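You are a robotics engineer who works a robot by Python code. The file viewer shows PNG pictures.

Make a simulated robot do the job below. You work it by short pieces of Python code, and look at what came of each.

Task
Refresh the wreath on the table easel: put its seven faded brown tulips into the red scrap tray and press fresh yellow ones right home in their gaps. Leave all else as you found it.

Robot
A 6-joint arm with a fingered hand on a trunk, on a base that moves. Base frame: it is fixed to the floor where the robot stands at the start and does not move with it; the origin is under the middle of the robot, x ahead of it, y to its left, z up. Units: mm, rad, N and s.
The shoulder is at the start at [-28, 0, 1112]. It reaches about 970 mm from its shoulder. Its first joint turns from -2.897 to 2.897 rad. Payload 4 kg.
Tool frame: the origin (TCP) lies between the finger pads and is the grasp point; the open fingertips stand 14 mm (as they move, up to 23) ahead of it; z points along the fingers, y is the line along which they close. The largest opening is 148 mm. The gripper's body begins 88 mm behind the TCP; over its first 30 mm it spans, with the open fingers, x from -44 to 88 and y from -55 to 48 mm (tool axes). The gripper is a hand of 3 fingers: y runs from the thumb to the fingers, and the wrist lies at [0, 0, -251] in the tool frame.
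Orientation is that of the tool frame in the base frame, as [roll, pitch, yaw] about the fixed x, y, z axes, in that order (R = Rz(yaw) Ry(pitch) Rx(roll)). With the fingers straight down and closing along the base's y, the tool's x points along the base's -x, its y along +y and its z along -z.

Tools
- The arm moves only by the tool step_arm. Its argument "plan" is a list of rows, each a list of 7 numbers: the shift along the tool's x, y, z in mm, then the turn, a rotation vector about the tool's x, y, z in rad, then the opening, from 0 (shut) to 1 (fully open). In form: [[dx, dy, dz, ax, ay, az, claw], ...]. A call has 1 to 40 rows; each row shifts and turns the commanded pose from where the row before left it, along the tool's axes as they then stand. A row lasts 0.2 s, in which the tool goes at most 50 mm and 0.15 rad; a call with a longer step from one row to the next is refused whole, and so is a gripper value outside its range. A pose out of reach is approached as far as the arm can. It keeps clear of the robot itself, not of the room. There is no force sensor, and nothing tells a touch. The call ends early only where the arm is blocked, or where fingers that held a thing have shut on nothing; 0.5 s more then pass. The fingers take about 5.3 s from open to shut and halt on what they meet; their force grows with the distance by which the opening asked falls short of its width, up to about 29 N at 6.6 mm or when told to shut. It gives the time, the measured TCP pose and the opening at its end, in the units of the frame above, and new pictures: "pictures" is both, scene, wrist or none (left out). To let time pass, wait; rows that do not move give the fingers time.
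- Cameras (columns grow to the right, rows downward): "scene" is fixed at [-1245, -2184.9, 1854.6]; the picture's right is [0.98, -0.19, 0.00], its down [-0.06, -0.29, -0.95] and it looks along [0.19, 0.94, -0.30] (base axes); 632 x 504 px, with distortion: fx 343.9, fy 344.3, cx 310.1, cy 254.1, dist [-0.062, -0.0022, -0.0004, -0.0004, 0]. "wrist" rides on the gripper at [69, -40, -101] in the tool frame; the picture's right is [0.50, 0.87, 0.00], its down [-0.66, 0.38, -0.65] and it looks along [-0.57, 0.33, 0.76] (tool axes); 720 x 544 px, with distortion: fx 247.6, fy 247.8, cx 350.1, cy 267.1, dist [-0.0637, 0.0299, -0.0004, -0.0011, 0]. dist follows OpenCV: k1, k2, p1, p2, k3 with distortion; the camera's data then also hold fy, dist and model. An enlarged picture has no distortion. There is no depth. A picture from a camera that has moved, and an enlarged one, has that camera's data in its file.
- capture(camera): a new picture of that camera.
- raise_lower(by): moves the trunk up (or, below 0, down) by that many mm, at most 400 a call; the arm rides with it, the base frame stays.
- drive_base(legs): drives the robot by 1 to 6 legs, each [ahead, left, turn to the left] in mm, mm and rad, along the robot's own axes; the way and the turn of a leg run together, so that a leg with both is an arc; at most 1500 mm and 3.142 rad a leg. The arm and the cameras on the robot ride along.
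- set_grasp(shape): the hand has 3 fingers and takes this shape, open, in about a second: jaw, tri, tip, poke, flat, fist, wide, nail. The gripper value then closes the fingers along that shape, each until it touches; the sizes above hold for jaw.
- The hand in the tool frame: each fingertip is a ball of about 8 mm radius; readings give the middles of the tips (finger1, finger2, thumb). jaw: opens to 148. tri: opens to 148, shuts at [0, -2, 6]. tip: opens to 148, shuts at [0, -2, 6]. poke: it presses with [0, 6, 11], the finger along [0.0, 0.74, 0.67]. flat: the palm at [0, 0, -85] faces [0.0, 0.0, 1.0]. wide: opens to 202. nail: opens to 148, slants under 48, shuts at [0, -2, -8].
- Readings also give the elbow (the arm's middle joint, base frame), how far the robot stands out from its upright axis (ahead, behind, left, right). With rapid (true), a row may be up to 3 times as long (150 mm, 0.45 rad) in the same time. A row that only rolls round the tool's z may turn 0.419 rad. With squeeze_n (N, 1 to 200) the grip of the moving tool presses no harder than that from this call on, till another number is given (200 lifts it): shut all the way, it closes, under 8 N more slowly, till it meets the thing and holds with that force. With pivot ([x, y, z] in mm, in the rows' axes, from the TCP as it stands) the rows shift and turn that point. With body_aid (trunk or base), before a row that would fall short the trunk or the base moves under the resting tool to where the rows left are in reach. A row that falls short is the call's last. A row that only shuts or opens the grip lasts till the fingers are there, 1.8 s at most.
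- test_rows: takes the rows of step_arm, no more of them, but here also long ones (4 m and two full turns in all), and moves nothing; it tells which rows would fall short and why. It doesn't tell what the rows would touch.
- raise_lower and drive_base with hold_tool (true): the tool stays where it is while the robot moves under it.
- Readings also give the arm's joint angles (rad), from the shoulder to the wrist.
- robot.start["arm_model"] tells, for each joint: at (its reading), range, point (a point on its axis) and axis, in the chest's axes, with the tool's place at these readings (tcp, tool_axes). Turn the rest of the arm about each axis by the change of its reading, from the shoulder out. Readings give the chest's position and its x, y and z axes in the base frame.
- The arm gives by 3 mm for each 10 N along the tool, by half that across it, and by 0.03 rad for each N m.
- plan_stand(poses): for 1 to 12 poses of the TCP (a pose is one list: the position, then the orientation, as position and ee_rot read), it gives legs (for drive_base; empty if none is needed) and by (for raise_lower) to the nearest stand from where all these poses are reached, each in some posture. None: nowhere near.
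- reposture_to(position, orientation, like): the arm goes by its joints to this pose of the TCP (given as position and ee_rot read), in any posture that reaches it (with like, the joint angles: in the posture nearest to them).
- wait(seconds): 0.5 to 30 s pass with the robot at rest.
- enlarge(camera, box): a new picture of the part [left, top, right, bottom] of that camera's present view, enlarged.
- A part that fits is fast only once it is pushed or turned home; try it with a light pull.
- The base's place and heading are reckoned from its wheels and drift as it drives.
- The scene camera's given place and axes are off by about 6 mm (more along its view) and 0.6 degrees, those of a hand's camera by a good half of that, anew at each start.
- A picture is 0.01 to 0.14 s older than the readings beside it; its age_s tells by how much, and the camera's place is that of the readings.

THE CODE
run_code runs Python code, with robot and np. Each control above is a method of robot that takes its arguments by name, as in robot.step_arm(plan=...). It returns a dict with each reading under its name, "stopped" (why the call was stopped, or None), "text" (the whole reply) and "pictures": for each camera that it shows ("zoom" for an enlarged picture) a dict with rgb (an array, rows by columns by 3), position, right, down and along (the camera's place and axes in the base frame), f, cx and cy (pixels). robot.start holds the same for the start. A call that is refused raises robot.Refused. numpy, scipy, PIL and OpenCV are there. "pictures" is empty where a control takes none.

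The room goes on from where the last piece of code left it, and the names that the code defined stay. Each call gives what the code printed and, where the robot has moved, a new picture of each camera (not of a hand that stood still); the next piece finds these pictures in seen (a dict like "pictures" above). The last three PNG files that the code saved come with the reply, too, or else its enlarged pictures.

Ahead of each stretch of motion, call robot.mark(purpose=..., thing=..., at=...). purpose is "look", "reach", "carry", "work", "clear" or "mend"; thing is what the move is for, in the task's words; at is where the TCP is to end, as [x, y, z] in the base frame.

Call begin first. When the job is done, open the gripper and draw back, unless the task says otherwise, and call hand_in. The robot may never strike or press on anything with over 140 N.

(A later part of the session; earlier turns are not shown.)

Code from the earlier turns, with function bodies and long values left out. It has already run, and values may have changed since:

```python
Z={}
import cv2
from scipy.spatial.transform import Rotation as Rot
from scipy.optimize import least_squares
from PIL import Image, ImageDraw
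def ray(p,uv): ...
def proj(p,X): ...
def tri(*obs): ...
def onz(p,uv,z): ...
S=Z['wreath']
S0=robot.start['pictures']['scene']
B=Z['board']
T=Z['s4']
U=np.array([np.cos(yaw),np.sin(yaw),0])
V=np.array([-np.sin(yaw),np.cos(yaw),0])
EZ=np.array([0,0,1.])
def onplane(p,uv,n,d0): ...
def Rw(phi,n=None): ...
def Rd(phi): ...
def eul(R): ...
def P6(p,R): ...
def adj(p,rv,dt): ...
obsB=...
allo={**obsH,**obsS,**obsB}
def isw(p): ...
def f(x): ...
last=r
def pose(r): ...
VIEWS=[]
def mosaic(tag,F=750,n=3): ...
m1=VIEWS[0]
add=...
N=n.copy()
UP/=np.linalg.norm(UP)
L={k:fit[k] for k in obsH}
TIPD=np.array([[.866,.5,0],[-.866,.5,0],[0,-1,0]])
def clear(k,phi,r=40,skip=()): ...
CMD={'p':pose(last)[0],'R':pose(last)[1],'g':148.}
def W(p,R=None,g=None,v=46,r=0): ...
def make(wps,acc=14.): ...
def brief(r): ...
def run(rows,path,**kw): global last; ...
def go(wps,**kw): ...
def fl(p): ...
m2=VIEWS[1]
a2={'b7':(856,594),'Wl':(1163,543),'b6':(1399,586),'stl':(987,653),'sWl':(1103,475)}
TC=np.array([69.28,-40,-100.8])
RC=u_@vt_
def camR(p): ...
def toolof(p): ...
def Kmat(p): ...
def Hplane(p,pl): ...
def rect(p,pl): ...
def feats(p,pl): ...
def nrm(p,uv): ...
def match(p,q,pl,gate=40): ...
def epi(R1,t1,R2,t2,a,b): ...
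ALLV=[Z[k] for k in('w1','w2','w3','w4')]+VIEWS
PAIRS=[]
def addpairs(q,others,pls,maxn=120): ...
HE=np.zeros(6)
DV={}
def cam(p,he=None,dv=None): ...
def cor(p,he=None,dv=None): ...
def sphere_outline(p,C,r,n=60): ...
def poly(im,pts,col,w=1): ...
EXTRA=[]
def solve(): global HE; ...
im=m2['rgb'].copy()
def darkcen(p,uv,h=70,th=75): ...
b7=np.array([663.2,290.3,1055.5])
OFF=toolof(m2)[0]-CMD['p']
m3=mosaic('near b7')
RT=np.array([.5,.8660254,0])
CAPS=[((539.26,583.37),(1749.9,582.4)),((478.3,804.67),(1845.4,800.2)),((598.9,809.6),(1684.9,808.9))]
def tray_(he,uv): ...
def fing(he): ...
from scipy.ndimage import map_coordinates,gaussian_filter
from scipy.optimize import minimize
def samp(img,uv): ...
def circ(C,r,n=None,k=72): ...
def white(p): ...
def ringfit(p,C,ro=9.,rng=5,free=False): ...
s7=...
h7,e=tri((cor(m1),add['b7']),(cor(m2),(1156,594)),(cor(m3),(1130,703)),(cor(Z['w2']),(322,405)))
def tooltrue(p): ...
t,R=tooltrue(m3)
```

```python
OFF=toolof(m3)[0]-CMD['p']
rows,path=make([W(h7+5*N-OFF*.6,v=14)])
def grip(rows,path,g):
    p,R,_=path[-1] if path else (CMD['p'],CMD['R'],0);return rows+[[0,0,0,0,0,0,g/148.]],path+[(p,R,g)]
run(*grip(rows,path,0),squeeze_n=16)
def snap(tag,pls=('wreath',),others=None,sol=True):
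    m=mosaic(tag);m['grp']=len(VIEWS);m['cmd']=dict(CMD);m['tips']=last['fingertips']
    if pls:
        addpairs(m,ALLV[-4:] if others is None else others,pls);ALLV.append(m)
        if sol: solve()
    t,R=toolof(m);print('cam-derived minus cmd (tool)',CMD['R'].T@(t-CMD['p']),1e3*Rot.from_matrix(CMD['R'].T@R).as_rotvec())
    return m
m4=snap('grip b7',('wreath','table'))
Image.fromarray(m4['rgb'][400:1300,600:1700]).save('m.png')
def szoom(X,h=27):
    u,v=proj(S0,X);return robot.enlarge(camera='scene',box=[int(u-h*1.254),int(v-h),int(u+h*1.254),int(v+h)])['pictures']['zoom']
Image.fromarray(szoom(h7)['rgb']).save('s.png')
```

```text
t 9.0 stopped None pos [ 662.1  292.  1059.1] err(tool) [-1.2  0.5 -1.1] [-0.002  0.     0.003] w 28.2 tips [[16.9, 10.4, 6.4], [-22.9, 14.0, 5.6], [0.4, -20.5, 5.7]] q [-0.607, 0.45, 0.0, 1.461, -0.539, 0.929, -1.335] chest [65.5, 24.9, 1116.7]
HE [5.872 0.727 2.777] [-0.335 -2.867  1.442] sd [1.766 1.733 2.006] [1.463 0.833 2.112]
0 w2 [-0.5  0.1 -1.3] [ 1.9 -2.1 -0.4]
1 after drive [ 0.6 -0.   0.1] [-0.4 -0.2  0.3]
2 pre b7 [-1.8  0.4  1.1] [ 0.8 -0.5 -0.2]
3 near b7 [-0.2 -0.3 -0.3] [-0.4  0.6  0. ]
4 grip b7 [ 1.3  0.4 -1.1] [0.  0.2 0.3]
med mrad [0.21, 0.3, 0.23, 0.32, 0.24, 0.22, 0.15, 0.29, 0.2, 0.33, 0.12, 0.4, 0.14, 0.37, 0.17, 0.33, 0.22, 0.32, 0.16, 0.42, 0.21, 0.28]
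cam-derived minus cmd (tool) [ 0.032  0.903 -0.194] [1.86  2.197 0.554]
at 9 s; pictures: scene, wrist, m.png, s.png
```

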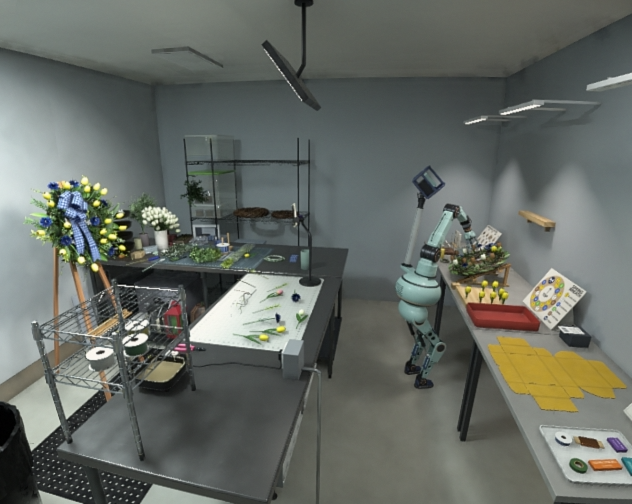

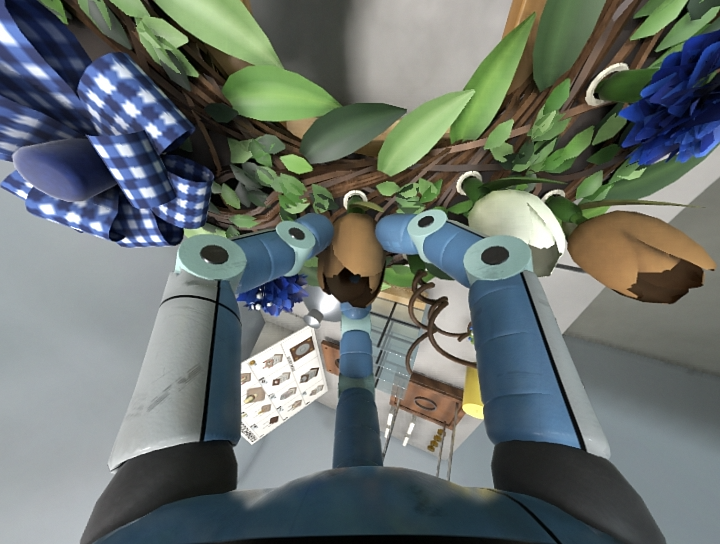

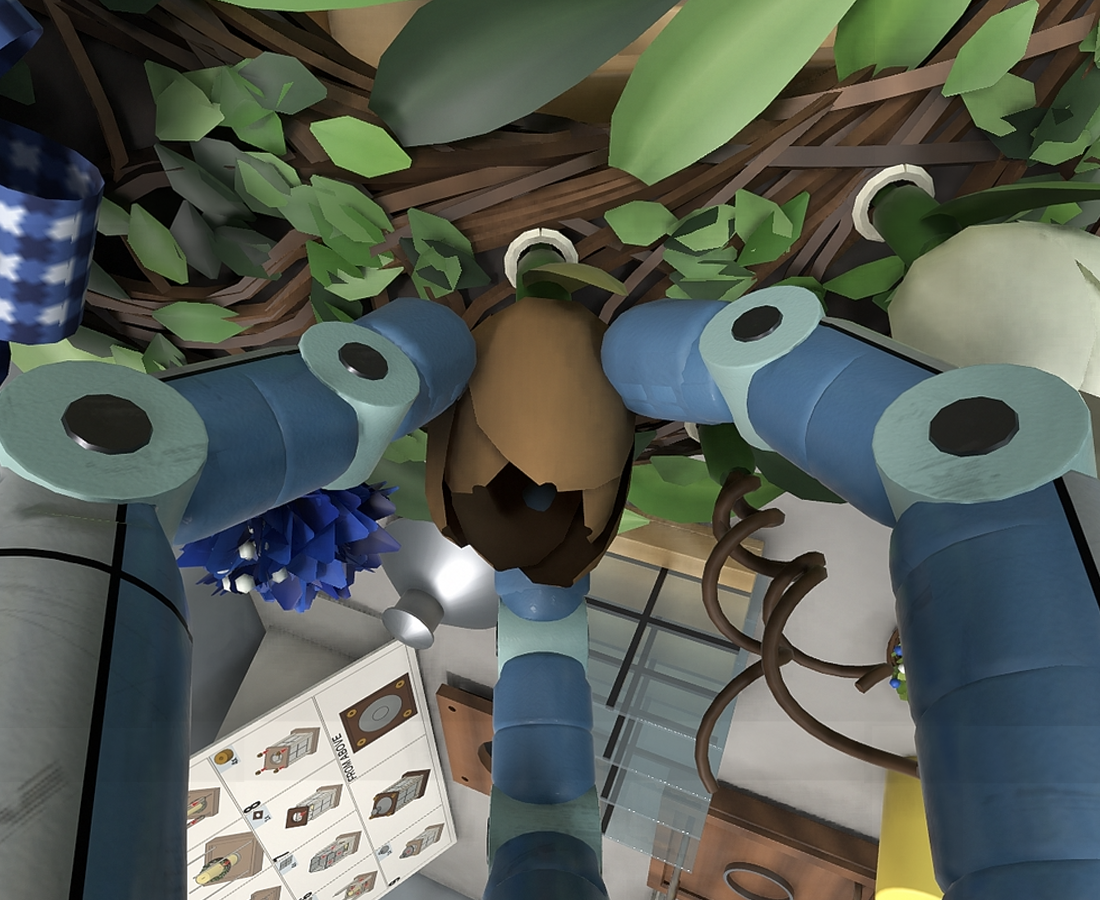

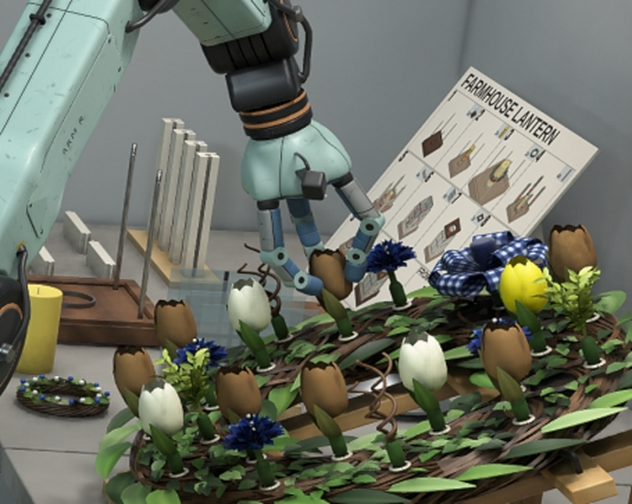

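```python
def tipcen(tips):
    T=np.array(tips)[:,:2];s=least_squares(lambda x:np.linalg.norm(T-x[:2],axis=1)-x[2],[0,0,22]);return s.x
print(tipcen(last['fingertips']))
t,R=tooltrue(m4);print('pred',R.T@(h7-t))
tl=np.radians(23.);N=-np.sin(tl)*U+np.cos(tl)*EZ;UP=np.cross(V,N)
TRAY=np.array([320,-510,930.])
robot.mark(purpose='work',thing='faded brown tulip',at=fl(CMD['p']+80*N))
go([W(CMD['p']+20*N,v=6),W(CMD['p']+80*N,v=20)])
m5=snap('pulled b7',('wreath','table'))
Image.fromarray(m5['rgb'][300:1100,700:1600]).save('m.png')
Z['p7']=szoom(h7+40*N);Image.fromarray(Z['p7']['rgb']).resize((1264,1008),Image.LANCZOS).save('s.png')
```

```text
[-3.952  1.679 22.602]
pred [-0.336 -1.645  4.297]
t 11.1 stopped None pos [ 634.2  300.8 1134.3] err(tool) [-1.  -2.6 -1.7] [0.001 0.    0.001] w 28.0 tips [[17.4, 10.4, 4.5], [-22.9, 14.0, 5.6], [0.4, -20.5, 5.7]] q [-0.663, 0.347, 0.0, 1.412, -0.506, 1.087, -1.37] chest [65.5, 24.9, 1116.7]
HE [5.714 1.038 2.902] [-0.549 -2.783  1.273] sd [1.716 1.674 2.   ] [1.436 0.822 2.091]
0 w2 [-0.5  0.1 -1.5] [ 1.9 -2.1 -0.4]
1 after drive [ 0.7 -0.  -0. ] [-0.4 -0.2  0.3]
2 pre b7 [-1.7  0.1  0.7] [ 0.9 -0.5 -0.2]
3 near b7 [-0.1 -0.6 -0.7] [-0.3  0.5  0.1]
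4 grip b7 [ 1.2  0.1 -1.5] [0.1 0.1 0.4]
5 pulled b7 [-0.1  1.   1.3] [-0.4  0.2 -0.4]
med mrad [0.21, 0.15, 0.27, 0.19, 0.32, 0.11, 0.4, 0.14, 0.37, 0.19, 0.33, 0.22, 0.33, 0.17, 0.43, 0.22, 0.3, 0.13, 0.33, 0.23, 0.33, 0.15, 0.33, 0.24, 0.33]
cam-derived minus cmd (tool) [-0.367 -3.379 -0.195] [1.956 1.838 3.149]
at 11 s; pictures: scene, wrist, m.png, s.png
```

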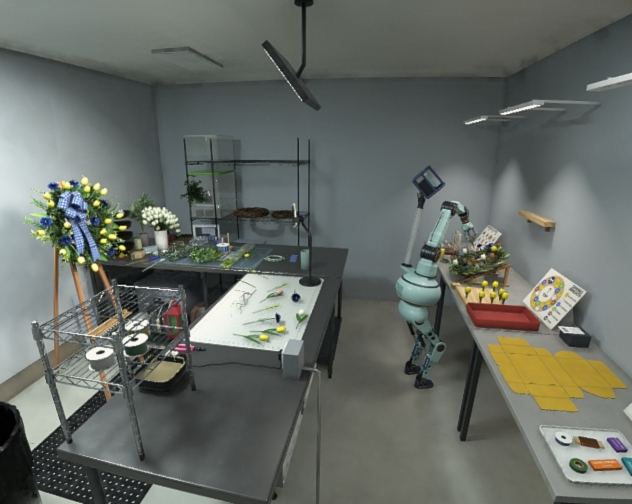

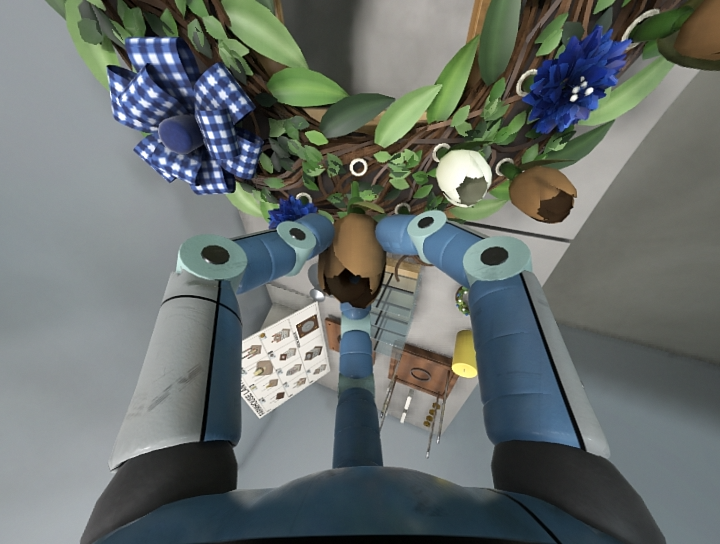

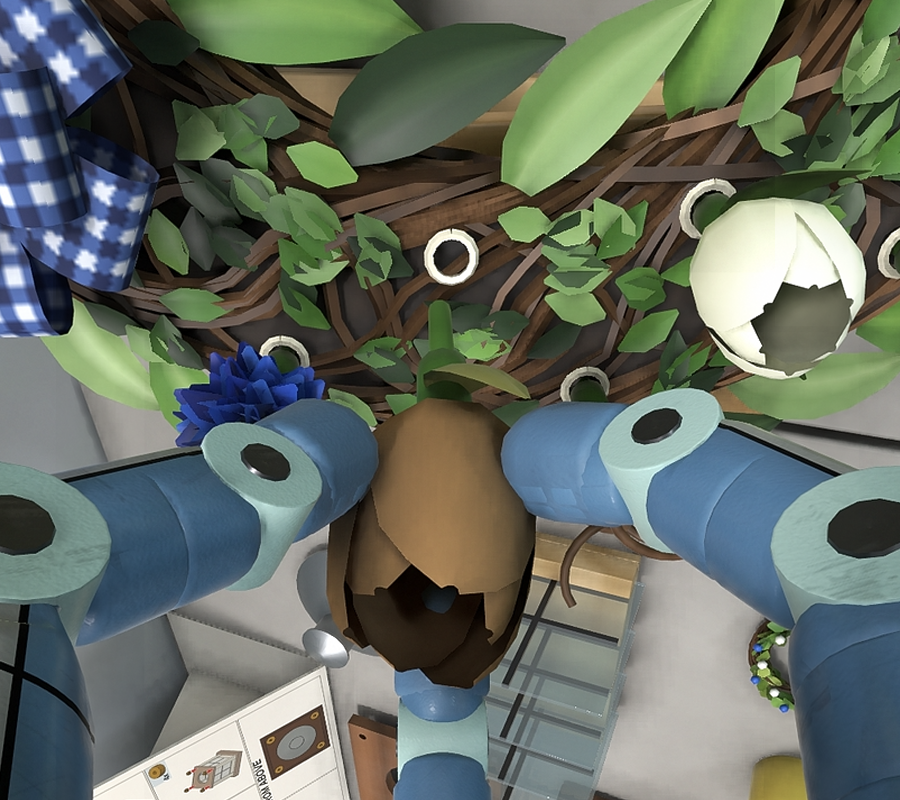

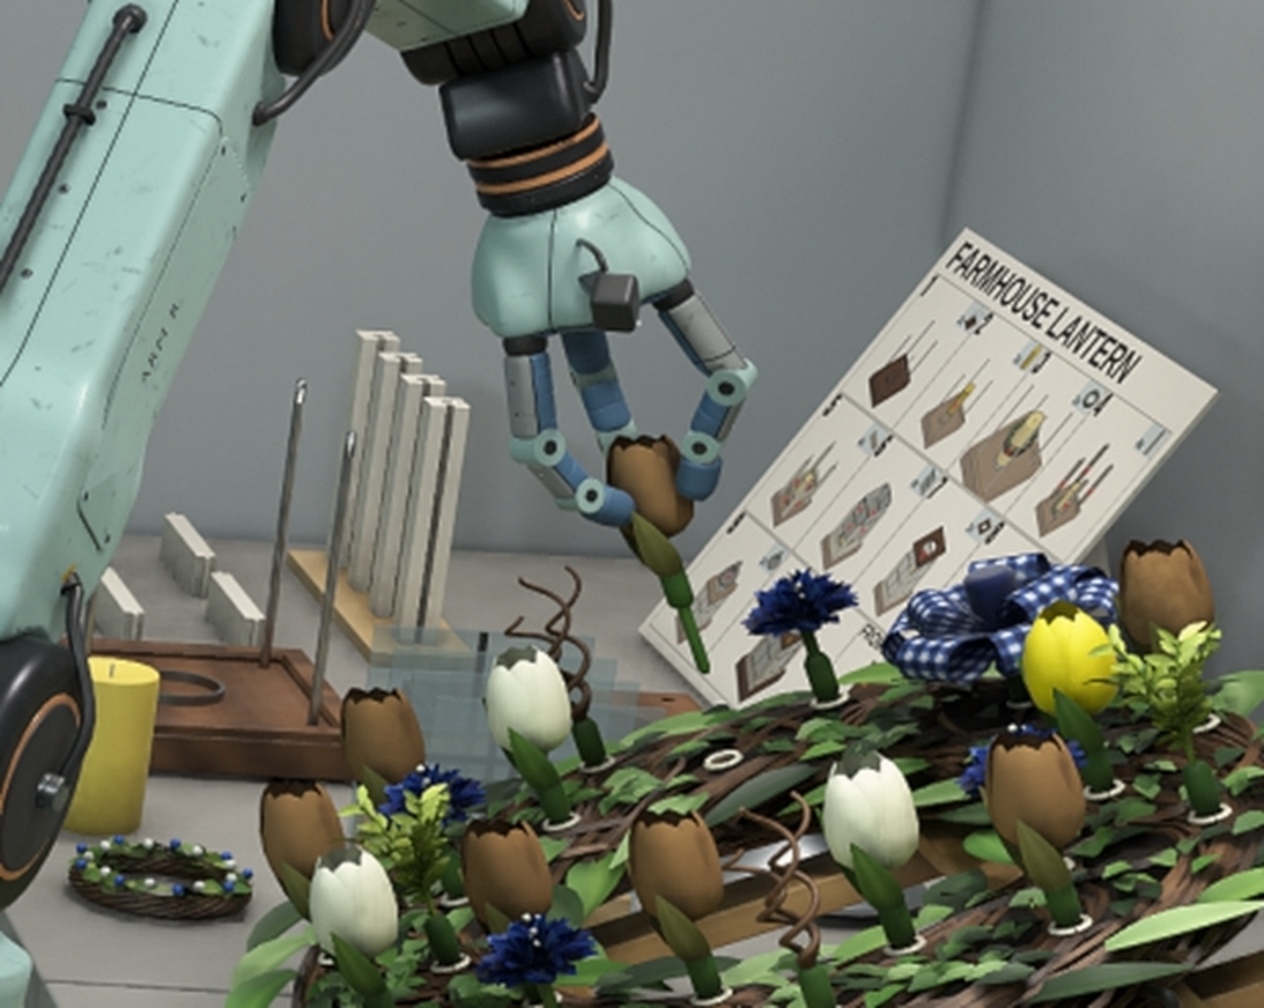

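```python
GR=[]
h7,e=tri((cor(m1),add['b7']),(cor(m2),(1156,594)),(cor(m3),(1130,703)),(cor(m4),(1133,838)));Rc,tc=cam(m4);GR.append((Rc.T@(h7-tc),tipcen(m4['tips'])[:2]));print(h7,e,GR)
def grc(he): return np.concatenate([((TC+he[3:]+RC@Rot.from_rotvec(he[:3]).as_matrix()@a)[:2]-b)/.8 for a,b in GR])
EXTRA.append(grc)
from scipy.sparse import lil_matrix
def solve(verbose=3):
    global HE
    gs=sorted({p['grp'] for P in PAIRS for p in P[:2]});ix={g:i for i,g in enumerate(gs)}
    rep={p['grp']:p for P in PAIRS for p in P[:2]}
    def fun(x):
        he=x[:6];dv=x[6:].reshape(-1,6);r=[he[:3]/.004,(RC.T@he[3:])/[2.5,2.5,6]]
        for g in gs: r.append(dv[ix[g]]/(np.array([.002,.002,.008,4,4,.7]) if g==0 else np.array([.0012]*3+[.6]*3)))
        C={g:cam(rep[g],he,dv[ix[g]]) for g in gs}
        for p,q,pl,a,b in PAIRS:
            e=epi(*C[p['grp']],*C[q['grp']],a,b)/.0006;r.append(.5*np.sign(e)*np.sqrt(np.log1p(e*e)))
        for fx in EXTRA: r.append(fx(he))
        return np.concatenate(r)
    x0=np.r_[HE,np.concatenate([DV.get(g,np.zeros(6)) for g in gs])]
    s=least_squares(fun,x0,x_scale=np.tile([.001]*3+[1]*3,len(gs)+1),max_nfev=25,ftol=1e-5)
    HE=s.x[:6];sd=np.sqrt(np.diag(np.linalg.inv(s.jac.T@s.jac)))
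    for g in gs: DV[g]=s.x[6+6*ix[g]:12+6*ix[g]]
    print('HE',HE[:3]*1e3,HE[3:],'sd',sd[:3]*1e3,sd[3:6])
    for g in gs[-verbose:]: print(g,rep[g]['tag'],(DV[g][:3]*1e3).round(1),DV[g][3:].round(1))
    print('pairs',[(p['grp'],q['grp'],len(a),round(1e3*float(np.median(abs(epi(*cam(p),*cam(q),a,b)))),2)) for p,q,pl,a,b in PAIRS if q['grp']==gs[-1]])
solve(6)
def ringtri(C,views,show=True):
    rs=[ringfit(p,C,ro=8.6,rng=7) for p in views];ok=[(cor(p),r[1]) for p,r in zip(views,rs) if r[2]>45]
    C2,e=tri(*ok)
    if show: print(C2,e,round(C2@N,1),[round(r[2]) for r in rs])
    return C2
sh=np.array([3,3,-4])
SK={'s7':ringtri(s7+sh,[m1,m2,m3,m4,m5]),'sWl':ringtri(np.array([612.4,295.2,969.5])+sh,[m1,m2,m3,m4,m5]),'s6':ringtri(np.array([562.4,330.3,942.5])+sh,[m1,m2,m3,m4,m5]),'stl':ringtri(np.array([660.7,340.1,980.6])+sh,[m1,m2,m5])}
SK['s2']=ringtri(tri((cor(m1),add['s2']),(cor(Z['w3']),(325,345)))[0],[m1,Z['w3']]);SK['stw']=ringtri(tri((cor(m1),add['stw']),(cor(Z['w3']),(478,90)))[0],[m1,Z['w3']])
SC=np.zeros(6)
def sc_(p): return adj(p,SC[:3],SC[3:])
SOBS=[(S,(281,158),SK['s7']),(S,(199,188),SK['sWl']),(S,(217,162),SK['stl']),(S,(456,241),SK['s2']),(S,(333,287),SK['stw'])]
def scfit():
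    global SC
    s=least_squares(lambda x:np.r_[x[:3]/.007,x[3:]/6,np.concatenate([(proj(adj(p,x[:3],x[3:]),X)-uv)/1.5 for p,uv,X in SOBS])],SC,x_scale='jac');SC=s.x;print(SC,s.fun[6:].round(1))
scfit()
for k in obsB: print(k,*tri((sc_(B),obsB[k][0][1]),(cor(Z['w4']),obsB[k][1][1])))
print('board low corner',*tri((sc_(B),(118,170)),(cor(Z['w4']),(477,52))))
for z in(820,830):
  print('tray rim',[(lambda X:(round(X@U),round(X@V)))(onz(sc_(T),uv,z+45)) for uv in [(214,247),(524,266),(603,352),(262,326)]])
  print('tray bottom',[(lambda X:(round(X@U),round(X@V)))(onz(sc_(T),uv,z)) for uv in [(211,288),(595,396),(258,370)]])
a=onz(sc_(B),(72,176),858);print(a,[proj(sc_(B),a-h*EZ) for h in(25,30,35,40)])
```

```text
[ 661.644  289.021 1058.854] [0.8, 0.6, 0.7, 0.7] [(array([  1.205,  -4.873, 126.73 ]), array([-3.952,  1.679]))]
HE [4.874 1.908 2.79 ] [-5.588  0.137  8.234] sd [1.553 1.473 2.048] [0.673 0.443 2.089]
0 w2 [-0.5  0.3 -0.8] [ 2.4 -1.5 -0.4]
1 after drive [0.8 0.3 0.6] [-0.3  0.5  0.4]
2 pre b7 [-1.6 -0.2  0.7] [ 0.9 -0.8 -0.3]
3 near b7 [ 0.  -0.8 -0.7] [-0.3  0.3  0.1]
4 grip b7 [ 1.2 -0.2 -1.5] [ 0.1 -0.   0.5]
5 pulled b7 [-0.   0.8  1.2] [-0.4  0.  -0.5]
pairs [(1, 5, 120, 0.14), (1, 5, 120, 0.35), (2, 5, 120, 0.23), (2, 5, 120, 0.33), (3, 5, 120, 0.15), (3, 5, 120, 0.34), (4, 5, 120, 0.24), (4, 5, 120, 0.33)]
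[688.179 284.591 993.433] [0.0, 0.2, 0.1, 0.0, 0.2] 703.3 [75, 48, 84, 106, 180]
[617.556 299.966 961.865] [0.1, 0.3, 0.1, 0.1] 702.1 [37, 82, 88, 89, 86]
[567.568 334.538 935.676] [0.1, 0.1, 0.1, 0.2, 0.1] 701.1 [73, 119, 101, 64, 116]
[665.612 344.171 974.431] [0.1, 0.1, 0.0] 702.4 [78, 94, 93]
[ 626.985  -23.228 1016.305] [0.0, 0.0] 703.6 [94, 96]
[532.574  -3.217 972.973] [0.1, 0.1] 700.9 [97, 68]
[ 0.006 -0.002  0.004 -1.138  0.416 -0.936] [-0.2 -0.1  0.3  0.6  0.1 -1.3 -0.5 -0.1  0.2  0.8]
blk [339.411  10.27  855.286] [0.6, 0.6]
h3 [ 464.372 -111.863  853.996] [0.4, 0.4]
h4 [ 534.23  -138.4    853.999] [0.3, 0.3]
board low corner [356.669 -27.75  853.61 ] [0.9, 0.9]
tray rim [(304, -237), (693, -227), (685, -464), (303, -466)]
tray bottom [(298, -271), (673, -491), (297, -495)]
tray rim [(297, -259), (682, -250), (674, -485), (296, -486)]
tray bottom [(291, -292), (663, -510), (290, -514)]
[302.029 -42.049 858.   ] [array([ 68.035, 203.47 ]), array([ 67.292, 208.913]), array([ 66.55, 214.35]), array([ 65.81 , 219.782])]
at 11 s; pictures: none, as the robot has not moved
```

```python
A=np.array(list(SK.values()));nn=np.linalg.svd(A-A.mean(0))[2][2];nn*=np.sign(nn[2]);print(nn,np.degrees(np.arccos(nn[2])),np.degrees(np.arctan2(-nn[1],-nn[0])),(A-A.mean(0))@nn)
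N=nn;UP=np.cross(V,N);UP/=np.linalg.norm(UP);dS=A.mean(0)@N
def uvz(u,v,z): return u*U+v*V+z*EZ
def Rt(phi,tilt): return Rw(phi,-np.sin(np.radians(tilt))*U+np.cos(np.radians(tilt))*EZ)
def ok(rows):
    t=robot.test_rows(plan=rows)['text']
    if not t.startswith('every row'): print(t);return False
    return True
rows,path=make([W(CMD['p']+85*N,r=70),W(uvz(500,-330,1130),Rt(-58,35),r=130),W(uvz(505,-440,1010),Rt(-58,45))])
print(len(rows))
for p,R,g in path: print(round(p@U),round(p@V),round(p[2]),round(p@N-dS),end=' | ')
robot.mark(purpose='carry',thing='faded brown tulip to the red scrap tray',at=fl(uvz(525,-450,908)))
if ok(rows):
    run(rows,path)
    m6=snap('over tray',('wreath','board'),others=ALLV)
    Image.fromarray(m6['rgb']).resize((1550,1180)).save('m.png')
    Z['t1']=szoom(CMD['p']-60*EZ,45);Image.fromarray(Z['t1']['rgb']).save('s.png')
```

```text
[-0.381  0.142  0.913] 24.019312141587058 -20.463171885753294 [-0.081  0.206  0.268 -0.353  0.344 -0.384]
26
478 509 1141 160 | 469 507 1162 183 | 456 491 1192 216 | 452 448 1203 228 | 454 403 1199 223 | 457 358 1195 219 | 460 313 1191 214 | 463 267 1186 209 | 466 222 1182 204 | 468 177 1178 199 | 471 132 1174 194 | 474 87 1169 189 | 477 41 1165 184 | 480 -4 1161 180 | 483 -49 1157 175 | 485 -94 1152 170 | 488 -139 1148 165 | 491 -185 1144 160 | 494 -230 1138 154 | 496 -274 1128 143 | 499 -316 1111 127 | 501 -355 1088 106 | 503 -391 1061 80 | 504 -418 1035 56 | 505 -433 1017 40 | 505 -440 1010 33 | would fall short: row 14, 15, 16, 17, 18, 19, 20, 21, 22, 23, 24, 25, 26 (row 14: the arm would meet the robot's body; short by 35.0 mm and 0.0 rad; another posture of the arm reaches the last pose; with body_aid the robot looks for a place from which the rows are in reach)
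fingertips at the last pose, as now bent (base frame): [[302.0, -596.0, 994.0], [327.0, -568.0, 1006.0], [325.0, -607.0, 1019.0]]
at 11 s; pictures: scene, wrist
```

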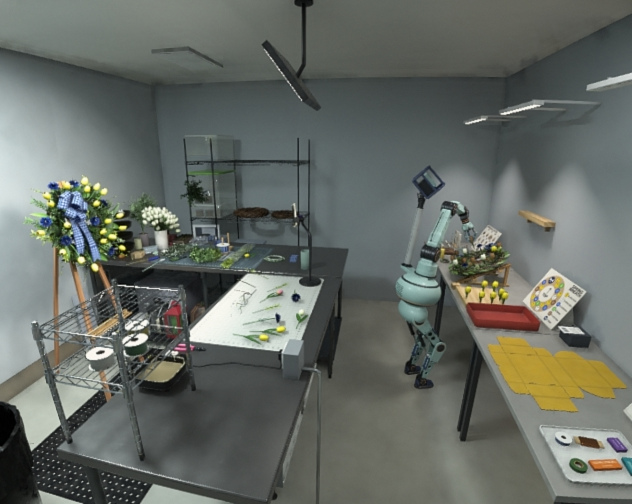

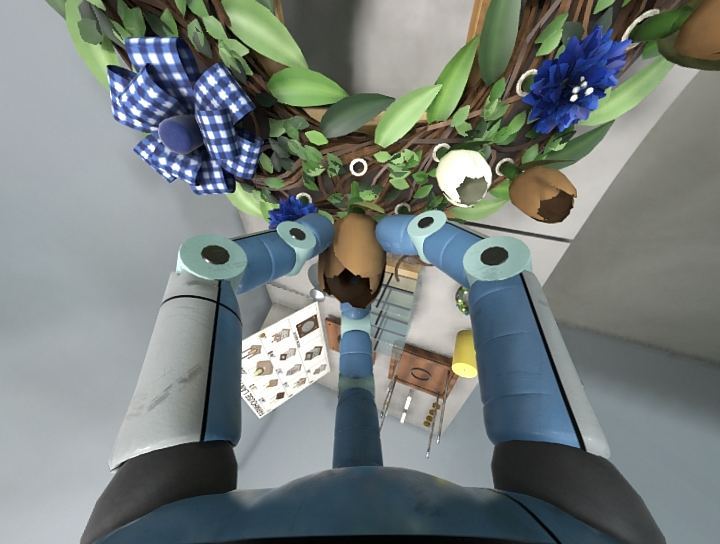

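```python
AM=robot.start['arm_model'];JI=[0,1,3,4,5,6]
CH=np.array(last['chest position']);CA=np.array(last['chest axes']).T
def fk(q):
    R=np.eye(3);t=np.zeros(3);pts=[]
    for i,a in zip(JI,q):
        ax=np.array(AM['axis'][i]);ax/=np.linalg.norm(ax);pt=np.array(AM['point'][i]);pts.append(CH+CA@(R@pt+t))
        Ri=Rot.from_rotvec(ax*(a-AM['at'][i])).as_matrix();t=t+R@(pt-Ri@pt);R=R@Ri
    return CH+CA@(R@AM['tcp']+t),CA@R@np.array(AM['tool_axes']).T,pts
def qnow(): return np.array(last['joint angles'])[JI]
def ik(p,R,q0):
    def e(q):
        a,b,_=fk(q);return np.r_[a-p,300*Rot.from_matrix(b@R.T).as_rotvec()]
    s=least_squares(e,q0,method='lm');return s.x,np.linalg.norm(s.fun)
print(fk(qnow())[0],eul(fk(qnow())[1]),last['position'],last['ee_rot'])
def qs(path,pr=True):
    q=qnow();out=[]
    for i,(p,R,g) in enumerate(path):
        q,e=ik(p,R,q);out.append(q)
        if pr: print(i+1,round(p@U),round(p@V),round(p[2]),round(p@N-dS),q.round(2),round(e,1),fk(q)[2][2].round())
    return np.array(out)
qs(path);
```

```text
[ 634.393  300.003 1134.247] [-2.778  0.219 -2.459] [634.2, 300.8, 1134.3] [-2.777, 0.218, -2.457]
1 478 509 1141 160 [-0.68  0.34  1.41 -0.51  1.1  -1.37] 0.0 [ 268.  124. 1431.]
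2 469 507 1162 183 [-0.69  0.31  1.39 -0.5   1.15 -1.37] 0.0 [ 260.  121. 1437.]
3 456 491 1192 216 [-0.71  0.24  1.41 -0.5   1.2  -1.38] 0.0 [ 242.  107. 1449.]
4 452 448 1203 228 [-0.68  0.13  1.54 -0.5   1.17 -1.4 ] 0.0 [ 214.   78. 1465.]
5 454 403 1199 223 [-0.62  0.03  1.68 -0.5   1.1  -1.44] 0.0 [ 188.   52. 1476.]
6 457 358 1195 219 [-0.54 -0.07  1.8  -0.5   1.03 -1.49] 0.0 [ 161.   31. 1483.]
7 460 313 1191 214 [-0.46 -0.15  1.91 -0.48  0.97 -1.56] 0.0 [ 132.   16. 1487.]
8 463 267 1186 209 [-0.35 -0.23  2.01 -0.45  0.9  -1.66] 0.0 [ 103.    8. 1488.]
9 466 222 1182 204 [-0.22 -0.3   2.08 -0.39  0.84 -1.8 ] 0.0 [  76.    9. 1488.]
10 468 177 1178 199 [-0.07 -0.36  2.15 -0.3   0.77 -1.99] 0.0 [  54.   19. 1486.]
11 471 132 1174 194 [ 0.11 -0.39  2.2  -0.17  0.71 -2.22] 0.0 [  41.   37. 1485.]
12 474 87 1169 189 [ 0.3  -0.41  2.23  0.01  0.67 -2.51] 0.0 [  40.   59. 1483.]
13 477 41 1165 184 [ 0.49 -0.39  2.24  0.2   0.65 -2.82] 0.0 [  53.   76. 1483.]
14 480 -4 1161 180 [ 0.68 -0.36  2.24  0.39  0.66 -3.12] 0.0 [  74.   84. 1483.]
15 483 -49 1157 175 [ 0.84 -0.3   2.22  0.54  0.68 -3.37] 0.0 [ 100.   79. 1485.]
16 485 -94 1152 170 [ 0.97 -0.22  2.18  0.65  0.72 -3.57] 0.0 [ 124.   63. 1486.]
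17 488 -139 1148 165 [ 1.09 -0.14  2.12  0.73  0.76 -3.73] 0.0 [ 143.   37. 1485.]
18 491 -185 1144 160 [ 1.18 -0.05  2.06  0.78  0.8  -3.85] 0.0 [ 157.    5. 1483.]
19 494 -230 1138 154 [ 1.26  0.05  1.97  0.82  0.83 -3.95] 0.0 [ 166.  -30. 1478.]
20 496 -274 1128 143 [ 1.32  0.15  1.89  0.87  0.86 -4.04] 0.0 [ 171.  -68. 1469.]
21 499 -316 1111 127 [ 1.37  0.26  1.82  0.93  0.87 -4.13] 0.0 [ 172. -107. 1457.]
22 501 -355 1088 106 [ 1.41  0.37  1.75  1.    0.88 -4.23] 0.0 [ 169. -145. 1440.]
23 503 -391 1061 80 [ 1.45  0.49  1.69  1.08  0.88 -4.34] 0.0 [ 165. -183. 1419.]
24 504 -418 1035 56 [ 1.47  0.58  1.64  1.15  0.89 -4.43] 0.0 [ 159. -212. 1398.]
25 505 -433 1017 40 [ 1.49  0.64  1.6   1.2   0.9  -4.49] 0.0 [ 155. -229. 1383.]
26 505 -440 1010 33 [ 1.49  0.67  1.58  1.21  0.9  -4.51] 0.0 [ 154. -237. 1377.]
at 11 s; pictures: none, as the robot has not moved
```

```python
SLOT={'b1':(0,1),'Y':(-1,0),'f2':(-2,1),'c4':(-3,0),'b2':(-4,1),'Wr':(-5,0),'t1':(-6,1),'b3':(-7,0),'c1':(-8,1),'b4':(-9,0),'Wf':(-10,1),'f1':(11,0),'b5':(10,1),'c2':(9,0),'b6':(8,1),'Wl':(7,0),'t2':(6,1),'b7':(5,0),'c3':(4,1)}
MEAS={'b7':SK['s7'],'Wl':SK['sWl'],'b6':SK['s6'],'t2':SK['stl'],'b2':SK['s2'],'t1':SK['stw']}
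def slotpos(x,k):
    i,o=SLOT[k];a=x[4]+i*2*np.pi/22;r=x[2] if o else x[3]
    return (x[0]+r*np.cos(a))*UP+(x[1]+r*np.sin(a))*np.cross(N,UP)+dS*N
def wfit():
    global WX,SOCK,WCEN
    s=least_squares(lambda x:np.concatenate([slotpos(x,k)-P for k,P in MEAS.items()]),[886,371,189,141,0]);WX=s.x;print(WX,s.fun.round(1))
    SOCK={k:MEAS.get(k,slotpos(WX,k)) for k in SLOT};WCEN=WX[0]*UP+WX[1]*np.cross(N,UP)+dS*N
wfit()
O=np.array([464.4,-111.9,854.])-150*U
fresh={k:O+75*k[0]*U-68*k[1]*V for k in [(0,3),(2,1),(3,1),(3,3),(1,4),(2,4),(3,4)]}
print({k:proj(sc_(B),X).round() for k,X in fresh.items()})
EMPTY={'b7'};TAKEN=set();TR=dict(u0=295,u1=680,v0=-502,v1=-268,z=881,floor=833)
def handpts(p,R,g,held):
    r=min(g,60)/2+8 if not held else 23
    P=[([0,0,-110],48),([0,0,-160],35),([0,0,-210],50),([0,0,-251],55),([75,-43,-108],22)]
    for d in TIPD:
        for a,z,rr in[(r,6,9),(r+12,-8,11),(r+20,-22,11),(r*.6+37,-35,13),(r*.3+36,-62,12)]: P.append((d*a+[0,0,z],rr))
    if held: P+=[([0,0,z],rr) for z,rr in[(10,19),(35,8),(55,7),(75,4),(98,4)]]
    return np.array([p+R@np.array(a) for a,_ in P]),np.array([b for _,b in P])
def clearance(p,R,g,held,skip=()):
    X,r=handpts(p,R,g,held);out=[]
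    for k,s in SOCK.items():
        if k in EMPTY or k in skip: continue
        for h,rr in {'f':[(70,35)],'t':[(50,18),(80,22)],'c':[(58,26)]}.get(k[0],[(55,19),(70,17)]): out.append(((np.linalg.norm(X-s-h*N,axis=1)-r-rr).min(),k))
    out.append(((np.linalg.norm(X-(L['bow']-25*N),axis=1)-r-45).min(),'bow'))
    for k,s in fresh.items():
        if k in TAKEN or k in skip: continue
        for h in(60,80): out.append(((np.linalg.norm(X-s-h*EZ,axis=1)-r-19).min(),str(k)))
    u,v=X@U,X@V;du=np.maximum(TR['u0']-u,u-TR['u1']);dv=np.maximum(TR['v0']-v,v-TR['v1'])
    d=np.where((du<0)&(dv<0),-np.maximum(du,dv),np.hypot(np.maximum(du,0),np.maximum(dv,0)))
    out.append(((np.hypot(d,np.maximum(X[:,2]-TR['z'],0))-r).min(),'rim'))
    if 'floor' not in skip: out.append(((X[:,2]-r-TR['floor']).min(),'floor'))
    a=min(out);return int(a[0]),a[1]
def check(rows,path,held,skip=()):
    Q=qs(path,False);print(len(rows),'rows; q min',Q.min(0).round(2),'max',Q.max(0).round(2));print([clearance(p,R,g,held,skip) for p,R,g in path]);return ok(rows)
def Rt(phi,tilt,psi=0):
    d=np.cos(np.radians(psi))*U+np.sin(np.radians(psi))*V
    return Rw(phi,-np.sin(np.radians(tilt))*d+np.cos(np.radians(tilt))*EZ)
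rows,path=make([W(CMD['p']+80*N,r=70),W(uvz(510,-250,1140),Rt(25,33,-22),r=160),W(uvz(500,-425,1010),Rt(40,42,-25))])
robot.mark(purpose='carry',thing='faded brown tulip to the red scrap tray',at=fl(uvz(535,-430,912)))
print(check(rows,path,True))
```

```text
[878.085 376.426 187.786 140.055  -0.001] [ 0.1  0.1  0.1  0.1 -0.1 -0.2  0.   0.1 -0.3 -0.2 -0.1  0.3  0.1 -0.1 -0.3 -0.1  0.2  0.3]
{(0, 3): array([169., 286.]), (2, 1): array([321., 230.]), (3, 1): array([420., 237.]), (3, 3): array([480., 307.]), (1, 4): array([298., 330.]), (2, 4): array([405., 338.]), (3, 4): array([512., 345.])}
26 rows; q min [-0.7  -0.38  1.4  -0.53  0.49 -2.94] max [ 1.38  0.5   2.23  1.4   1.19 -1.14]
[(35, 'c3'), (41, 'c3'), (65, 'c3'), (93, 'bow'), (99, 'bow'), (91, 'c4'), (58, 'c4'), (31, 'Wr'), (20, 'Wr'), (29, 'b2'), (60, 'b2'), (101, 'b2'), (132, 't1'), (121, '(3, 1)'), (125, '(3, 1)'), (121, '(3, 3)'), (109, '(3, 3)'), (104, '(3, 4)'), (93, '(3, 4)'), (96, '(3, 4)'), (112, '(3, 4)'), (130, '(2, 4)'), (129, '(2, 4)'), (102, 'rim'), (79, 'rim'), (70, 'rim')]
would fall short: row 15, 16, 17, 18, 19, 20, 21, 22, 23, 24, 25, 26 (row 15: the arm would meet the robot's body; short by 38.0 mm and 0.07 rad; another posture of the arm reaches the last pose; with body_aid the robot looks for a place from which the rows are in reach)
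fingertips at the last pose, as now bent (base frame): [[321.0, -560.0, 998.0], [334.0, -588.0, 1023.0], [299.0, -588.0, 1001.0]]
False
at 11 s; pictures: scene, wrist
```

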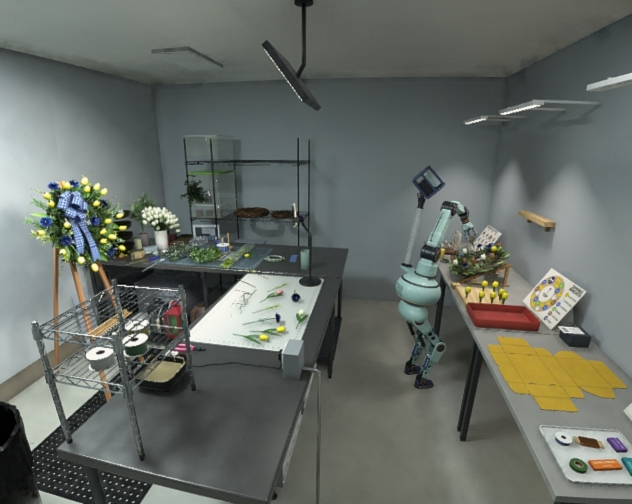

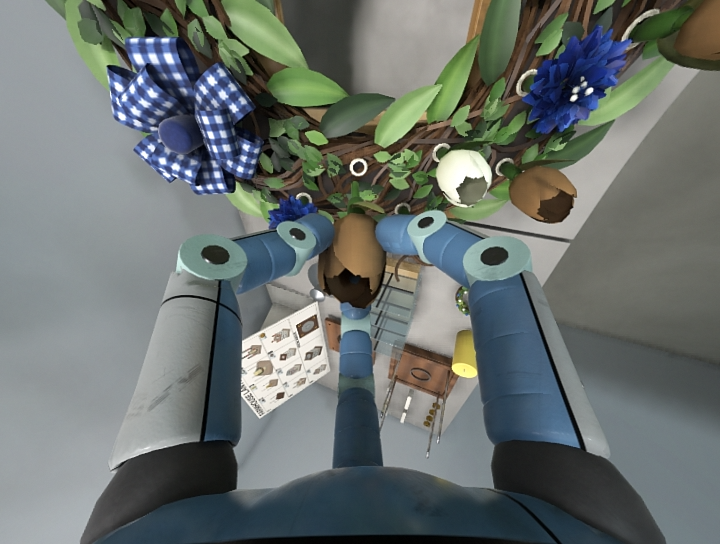

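```python
qs(path)
for name,wps in {
 'upright':[W(CMD['p']+80*N,r=70),W(uvz(500,50,1205),Rt(10,12,-10),r=200),W(uvz(510,-280,1130),Rt(45,25,-35),r=160),W(uvz(500,-425,1010),Rt(55,40,-35))],
 'radial':[W(CMD['p']+80*N,r=70),W(uvz(510,50,1205),Rt(20,24,-15),r=200),W(uvz(510,-280,1130),Rt(55,30,-45),r=160),W(uvz(500,-425,1010),Rt(60,40,-45))],
 'wide':[W(CMD['p']+80*N,r=70),W(uvz(560,80,1235),Rt(10,24,-10),r=200),W(uvz(530,-280,1130),Rt(45,30,-30),r=160),W(uvz(500,-425,1010),Rt(55,40,-30))]}.items():
    rows,path=make(wps);print(name);print(check(rows,path,True))
```

```text
1 479 509 1140 159 [-0.68  0.34  1.41 -0.51  1.1  -1.37] 0.0 [ 268.  124. 1431.]
2 470 506 1161 182 [-0.69  0.31  1.4  -0.5   1.15 -1.37] 0.0 [ 260.  121. 1437.]
3 458 489 1189 212 [-0.7   0.24  1.42 -0.5   1.19 -1.35] 0.0 [ 242.  106. 1449.]
4 455 447 1199 223 [-0.67  0.13  1.54 -0.51  1.16 -1.28] 0.0 [ 216.   79. 1465.]
5 458 403 1196 219 [-0.62  0.04  1.68 -0.52  1.1  -1.22] 0.0 [ 192.   55. 1475.]
6 462 359 1192 214 [-0.55 -0.05  1.79 -0.53  1.04 -1.18] 0.0 [ 167.   35. 1482.]
7 465 315 1188 209 [-0.47 -0.13  1.9  -0.53  0.99 -1.15] 0.0 [ 141.   20. 1486.]
8 469 271 1184 204 [-0.38 -0.2   1.99 -0.51  0.93 -1.14] 0.0 [ 115.   11. 1488.]
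9 472 227 1181 200 [-0.26 -0.26  2.06 -0.48  0.87 -1.16] 0.0 [  90.    9. 1488.]
10 476 182 1177 195 [-0.13 -0.32  2.12 -0.44  0.81 -1.21] 0.0 [  69.   14. 1488.]
11 479 138 1173 190 [ 0.02 -0.35  2.17 -0.36  0.75 -1.29] 0.0 [  54.   26. 1486.]
12 483 94 1169 186 [ 0.18 -0.38  2.2  -0.26  0.68 -1.41] 0.0 [  48.   43. 1485.]
13 486 50 1166 181 [ 0.35 -0.37  2.22 -0.12  0.63 -1.57] 0.0 [  53.   59. 1485.]
14 490 6 1162 176 [ 0.51 -0.35  2.23  0.03  0.59 -1.73] 0.0 [  67.   71. 1485.]
15 493 -38 1158 172 [ 0.66 -0.31  2.22  0.18  0.57 -1.89] 0.0 [  86.   74. 1485.]
16 497 -82 1154 167 [ 0.8  -0.26  2.19  0.31  0.57 -2.03] 0.0 [ 108.   67. 1486.]
17 500 -127 1149 161 [ 0.91 -0.19  2.15  0.43  0.57 -2.14] 0.0 [ 129.   52. 1486.]
18 503 -170 1141 153 [ 1.01 -0.12  2.12  0.54  0.56 -2.24] 0.0 [ 147.   29. 1485.]
19 504 -213 1130 142 [ 1.1  -0.03  2.08  0.64  0.54 -2.33] 0.0 [ 161.    2. 1482.]
20 505 -255 1115 128 [ 1.17  0.06  2.04  0.76  0.53 -2.42] 0.0 [ 171.  -30. 1477.]
21 505 -295 1096 111 [ 1.23  0.15  2.    0.89  0.51 -2.52] 0.0 [ 178.  -63. 1469.]
22 505 -334 1075 92 [ 1.28  0.24  1.96  1.03  0.5  -2.64] 0.0 [ 182.  -98. 1457.]
23 503 -371 1050 70 [ 1.33  0.34  1.92  1.18  0.49 -2.77] 0.0 [ 182. -133. 1443.]
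24 501 -399 1029 52 [ 1.36  0.43  1.88  1.3   0.49 -2.87] 0.0 [ 181. -160. 1429.]
25 500 -417 1016 40 [ 1.38  0.48  1.85  1.37  0.49 -2.92] 0.0 [ 179. -178. 1418.]
26 500 -425 1010 35 [ 1.38  0.5   1.84  1.4   0.5  -2.94] 0.0 [ 179. -185. 1414.]
upright
26 rows; q min [-0.7  -0.22  1.39 -0.51  0.34 -2.59] max [ 1.33  0.47  1.92  1.32  1.22 -1.2 ]
[(35, 'c3'), (41, 'c3'), (66, 'c3'), (95, 'bow'), (104, 'bow'), (95, 'c4'), (67, 'c4'), (42, 'Wr'), (35, 'Wr'), (45, 'b2'), (71, 'b2'), (102, 't1'), (140, 't1'), (139, '(3, 1)'), (138, '(3, 1)'), (131, '(3, 3)'), (115, '(3, 3)'), (106, '(3, 4)'), (94, '(3, 4)'), (97, '(3, 4)'), (114, '(3, 4)'), (137, '(2, 4)'), (130, 'rim'), (95, 'rim'), (72, 'rim'), (63, 'rim')]
True
radial
26 rows; q min [-0.7  -0.29  1.39 -0.51  0.19 -2.4 ] max [ 1.27  0.45  2.03  1.23  1.2  -1.  ]
[(35, 'c3'), (41, 'c3'), (65, 'c3'), (92, 'bow'), (97, 'bow'), (88, 'Y'), (58, 'c4'), (43, 'c4'), (33, 'b2'), (34, 'b2'), (65, 'b2'), (106, 'b2'), (149, 't1'), (143, '(3, 1)'), (145, '(3, 1)'), (133, '(3, 3)'), (120, '(3, 3)'), (110, '(3, 4)'), (101, '(3, 4)'), (106, '(3, 4)'), (125, '(3, 4)'), (136, '(2, 4)'), (125, 'rim'), (89, 'rim'), (67, 'rim'), (58, 'rim')]
would fall short: row 15, 16, 17, 18, 19, 20, 21, 22, 23, 24, 25, 26 (row 15: the arm would meet the robot's body; short by 23.0 mm and 0.052 rad; another posture of the arm reaches the last pose; with body_aid the robot looks for a place from which the rows are in reach)
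fingertips at the last pose, as now bent (base frame): [[327.0, -563.0, 999.0], [328.0, -595.0, 1022.0], [296.0, -581.0, 1001.0]]
False
wide
26 rows; q min [-0.7  -0.2   1.39 -0.51  0.42 -2.59] max [ 1.35  0.48  1.92  1.31  1.2  -1.16]
[(35, 'c3'), (41, 'c3'), (64, 'c3'), (85, 'bow'), (87, 'bow'), (72, 'Y'), (52, 'c4'), (35, 'c4'), (36, 'b2'), (39, 'b2'), (69, 'b2'), (108, 'b2'), (151, 'b2'), (166, '(3, 1)'), (164, '(3, 1)'), (152, '(3, 3)'), (134, '(3, 3)'), (121, '(3, 4)'), (107, '(3, 4)'), (106, '(3, 4)'), (118, '(3, 4)'), (139, '(3, 4)'), (135, 'rim'), (98, 'rim'), (75, 'rim'), (66, 'rim')]
True
at 11 s; pictures: scene, wrist
```

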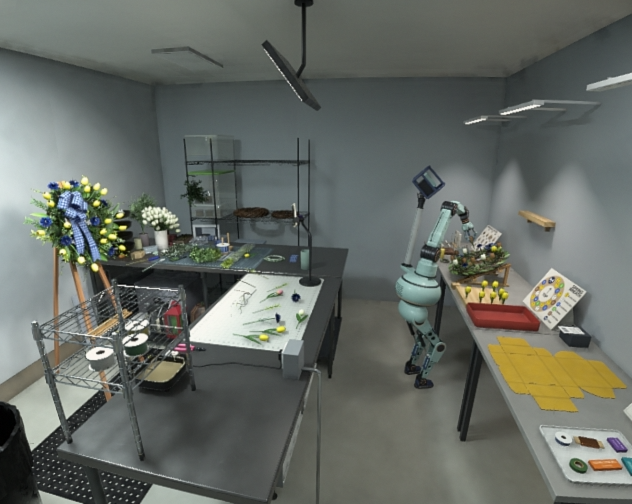

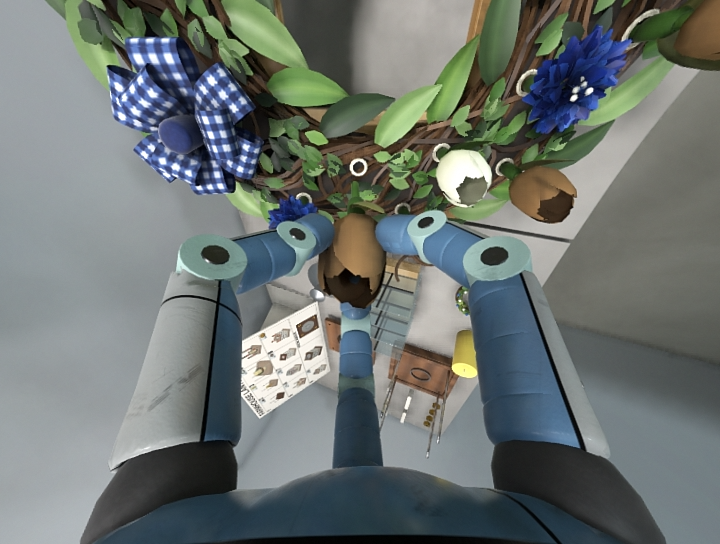

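```python
RTRAY=Rt(50,38,-25)
rows,path=make([W(CMD['p']+80*N,r=70),W(uvz(525,60,1215),Rt(10,18,-10),r=200),W(uvz(520,-280,1130),Rt(42,28,-25),r=160),W(uvz(520,-425,1000),RTRAY)])
robot.mark(purpose='carry',thing='faded brown tulip to the red scrap tray',at=fl(uvz(535,-430,918)))
if check(rows,path,True):
    run(rows,path)
    m6=snap('over tray',('wreath','board'),others=ALLV,sol=False)
    Image.fromarray(m6['rgb']).resize((1550,1180)).save('m.png')
    Z['t1']=szoom(CMD['p']-60*EZ,45);Image.fromarray(Z['t1']['rgb']).save('s.png')
```

```text
26 rows; q min [-0.7  -0.22  1.39 -0.51  0.47 -2.53] max [ 1.34  0.54  1.93  1.17  1.21 -1.18]
[(35, 'c3'), (41, 'c3'), (65, 'c3'), (91, 'bow'), (97, 'bow'), (86, 'Y'), (57, 'c4'), (42, 'c4'), (32, 'b2'), (34, 'b2'), (64, 'b2'), (104, 'b2'), (147, 'b2'), (146, '(3, 1)'), (146, '(3, 1)'), (136, '(3, 3)'), (120, '(3, 3)'), (110, '(3, 4)'), (97, '(3, 4)'), (97, '(3, 4)'), (112, '(3, 4)'), (136, '(3, 4)'), (128, 'floor'), (95, 'rim'), (71, 'rim'), (62, 'rim')]
t 16.7 stopped None pos [ 332.3 -580.7 1001.4] err(tool) [ 1.4  0.4 -2.5] [-0.005  0.002  0.002] w 27.6 tips [[16.7, 10.6, 5.9], [-22.9, 14.0, 5.6], [0.4, -20.5, 4.5]] q [1.337, 0.532, 0.0, 1.756, 1.171, 0.478, -2.525] chest [65.5, 24.9, 1116.7]
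cam-derived minus cmd (tool) [ 0.971 -0.09  -1.319] [-2.117  2.396  3.108]
at 17 s; pictures: scene, wrist, m.png, s.png
```

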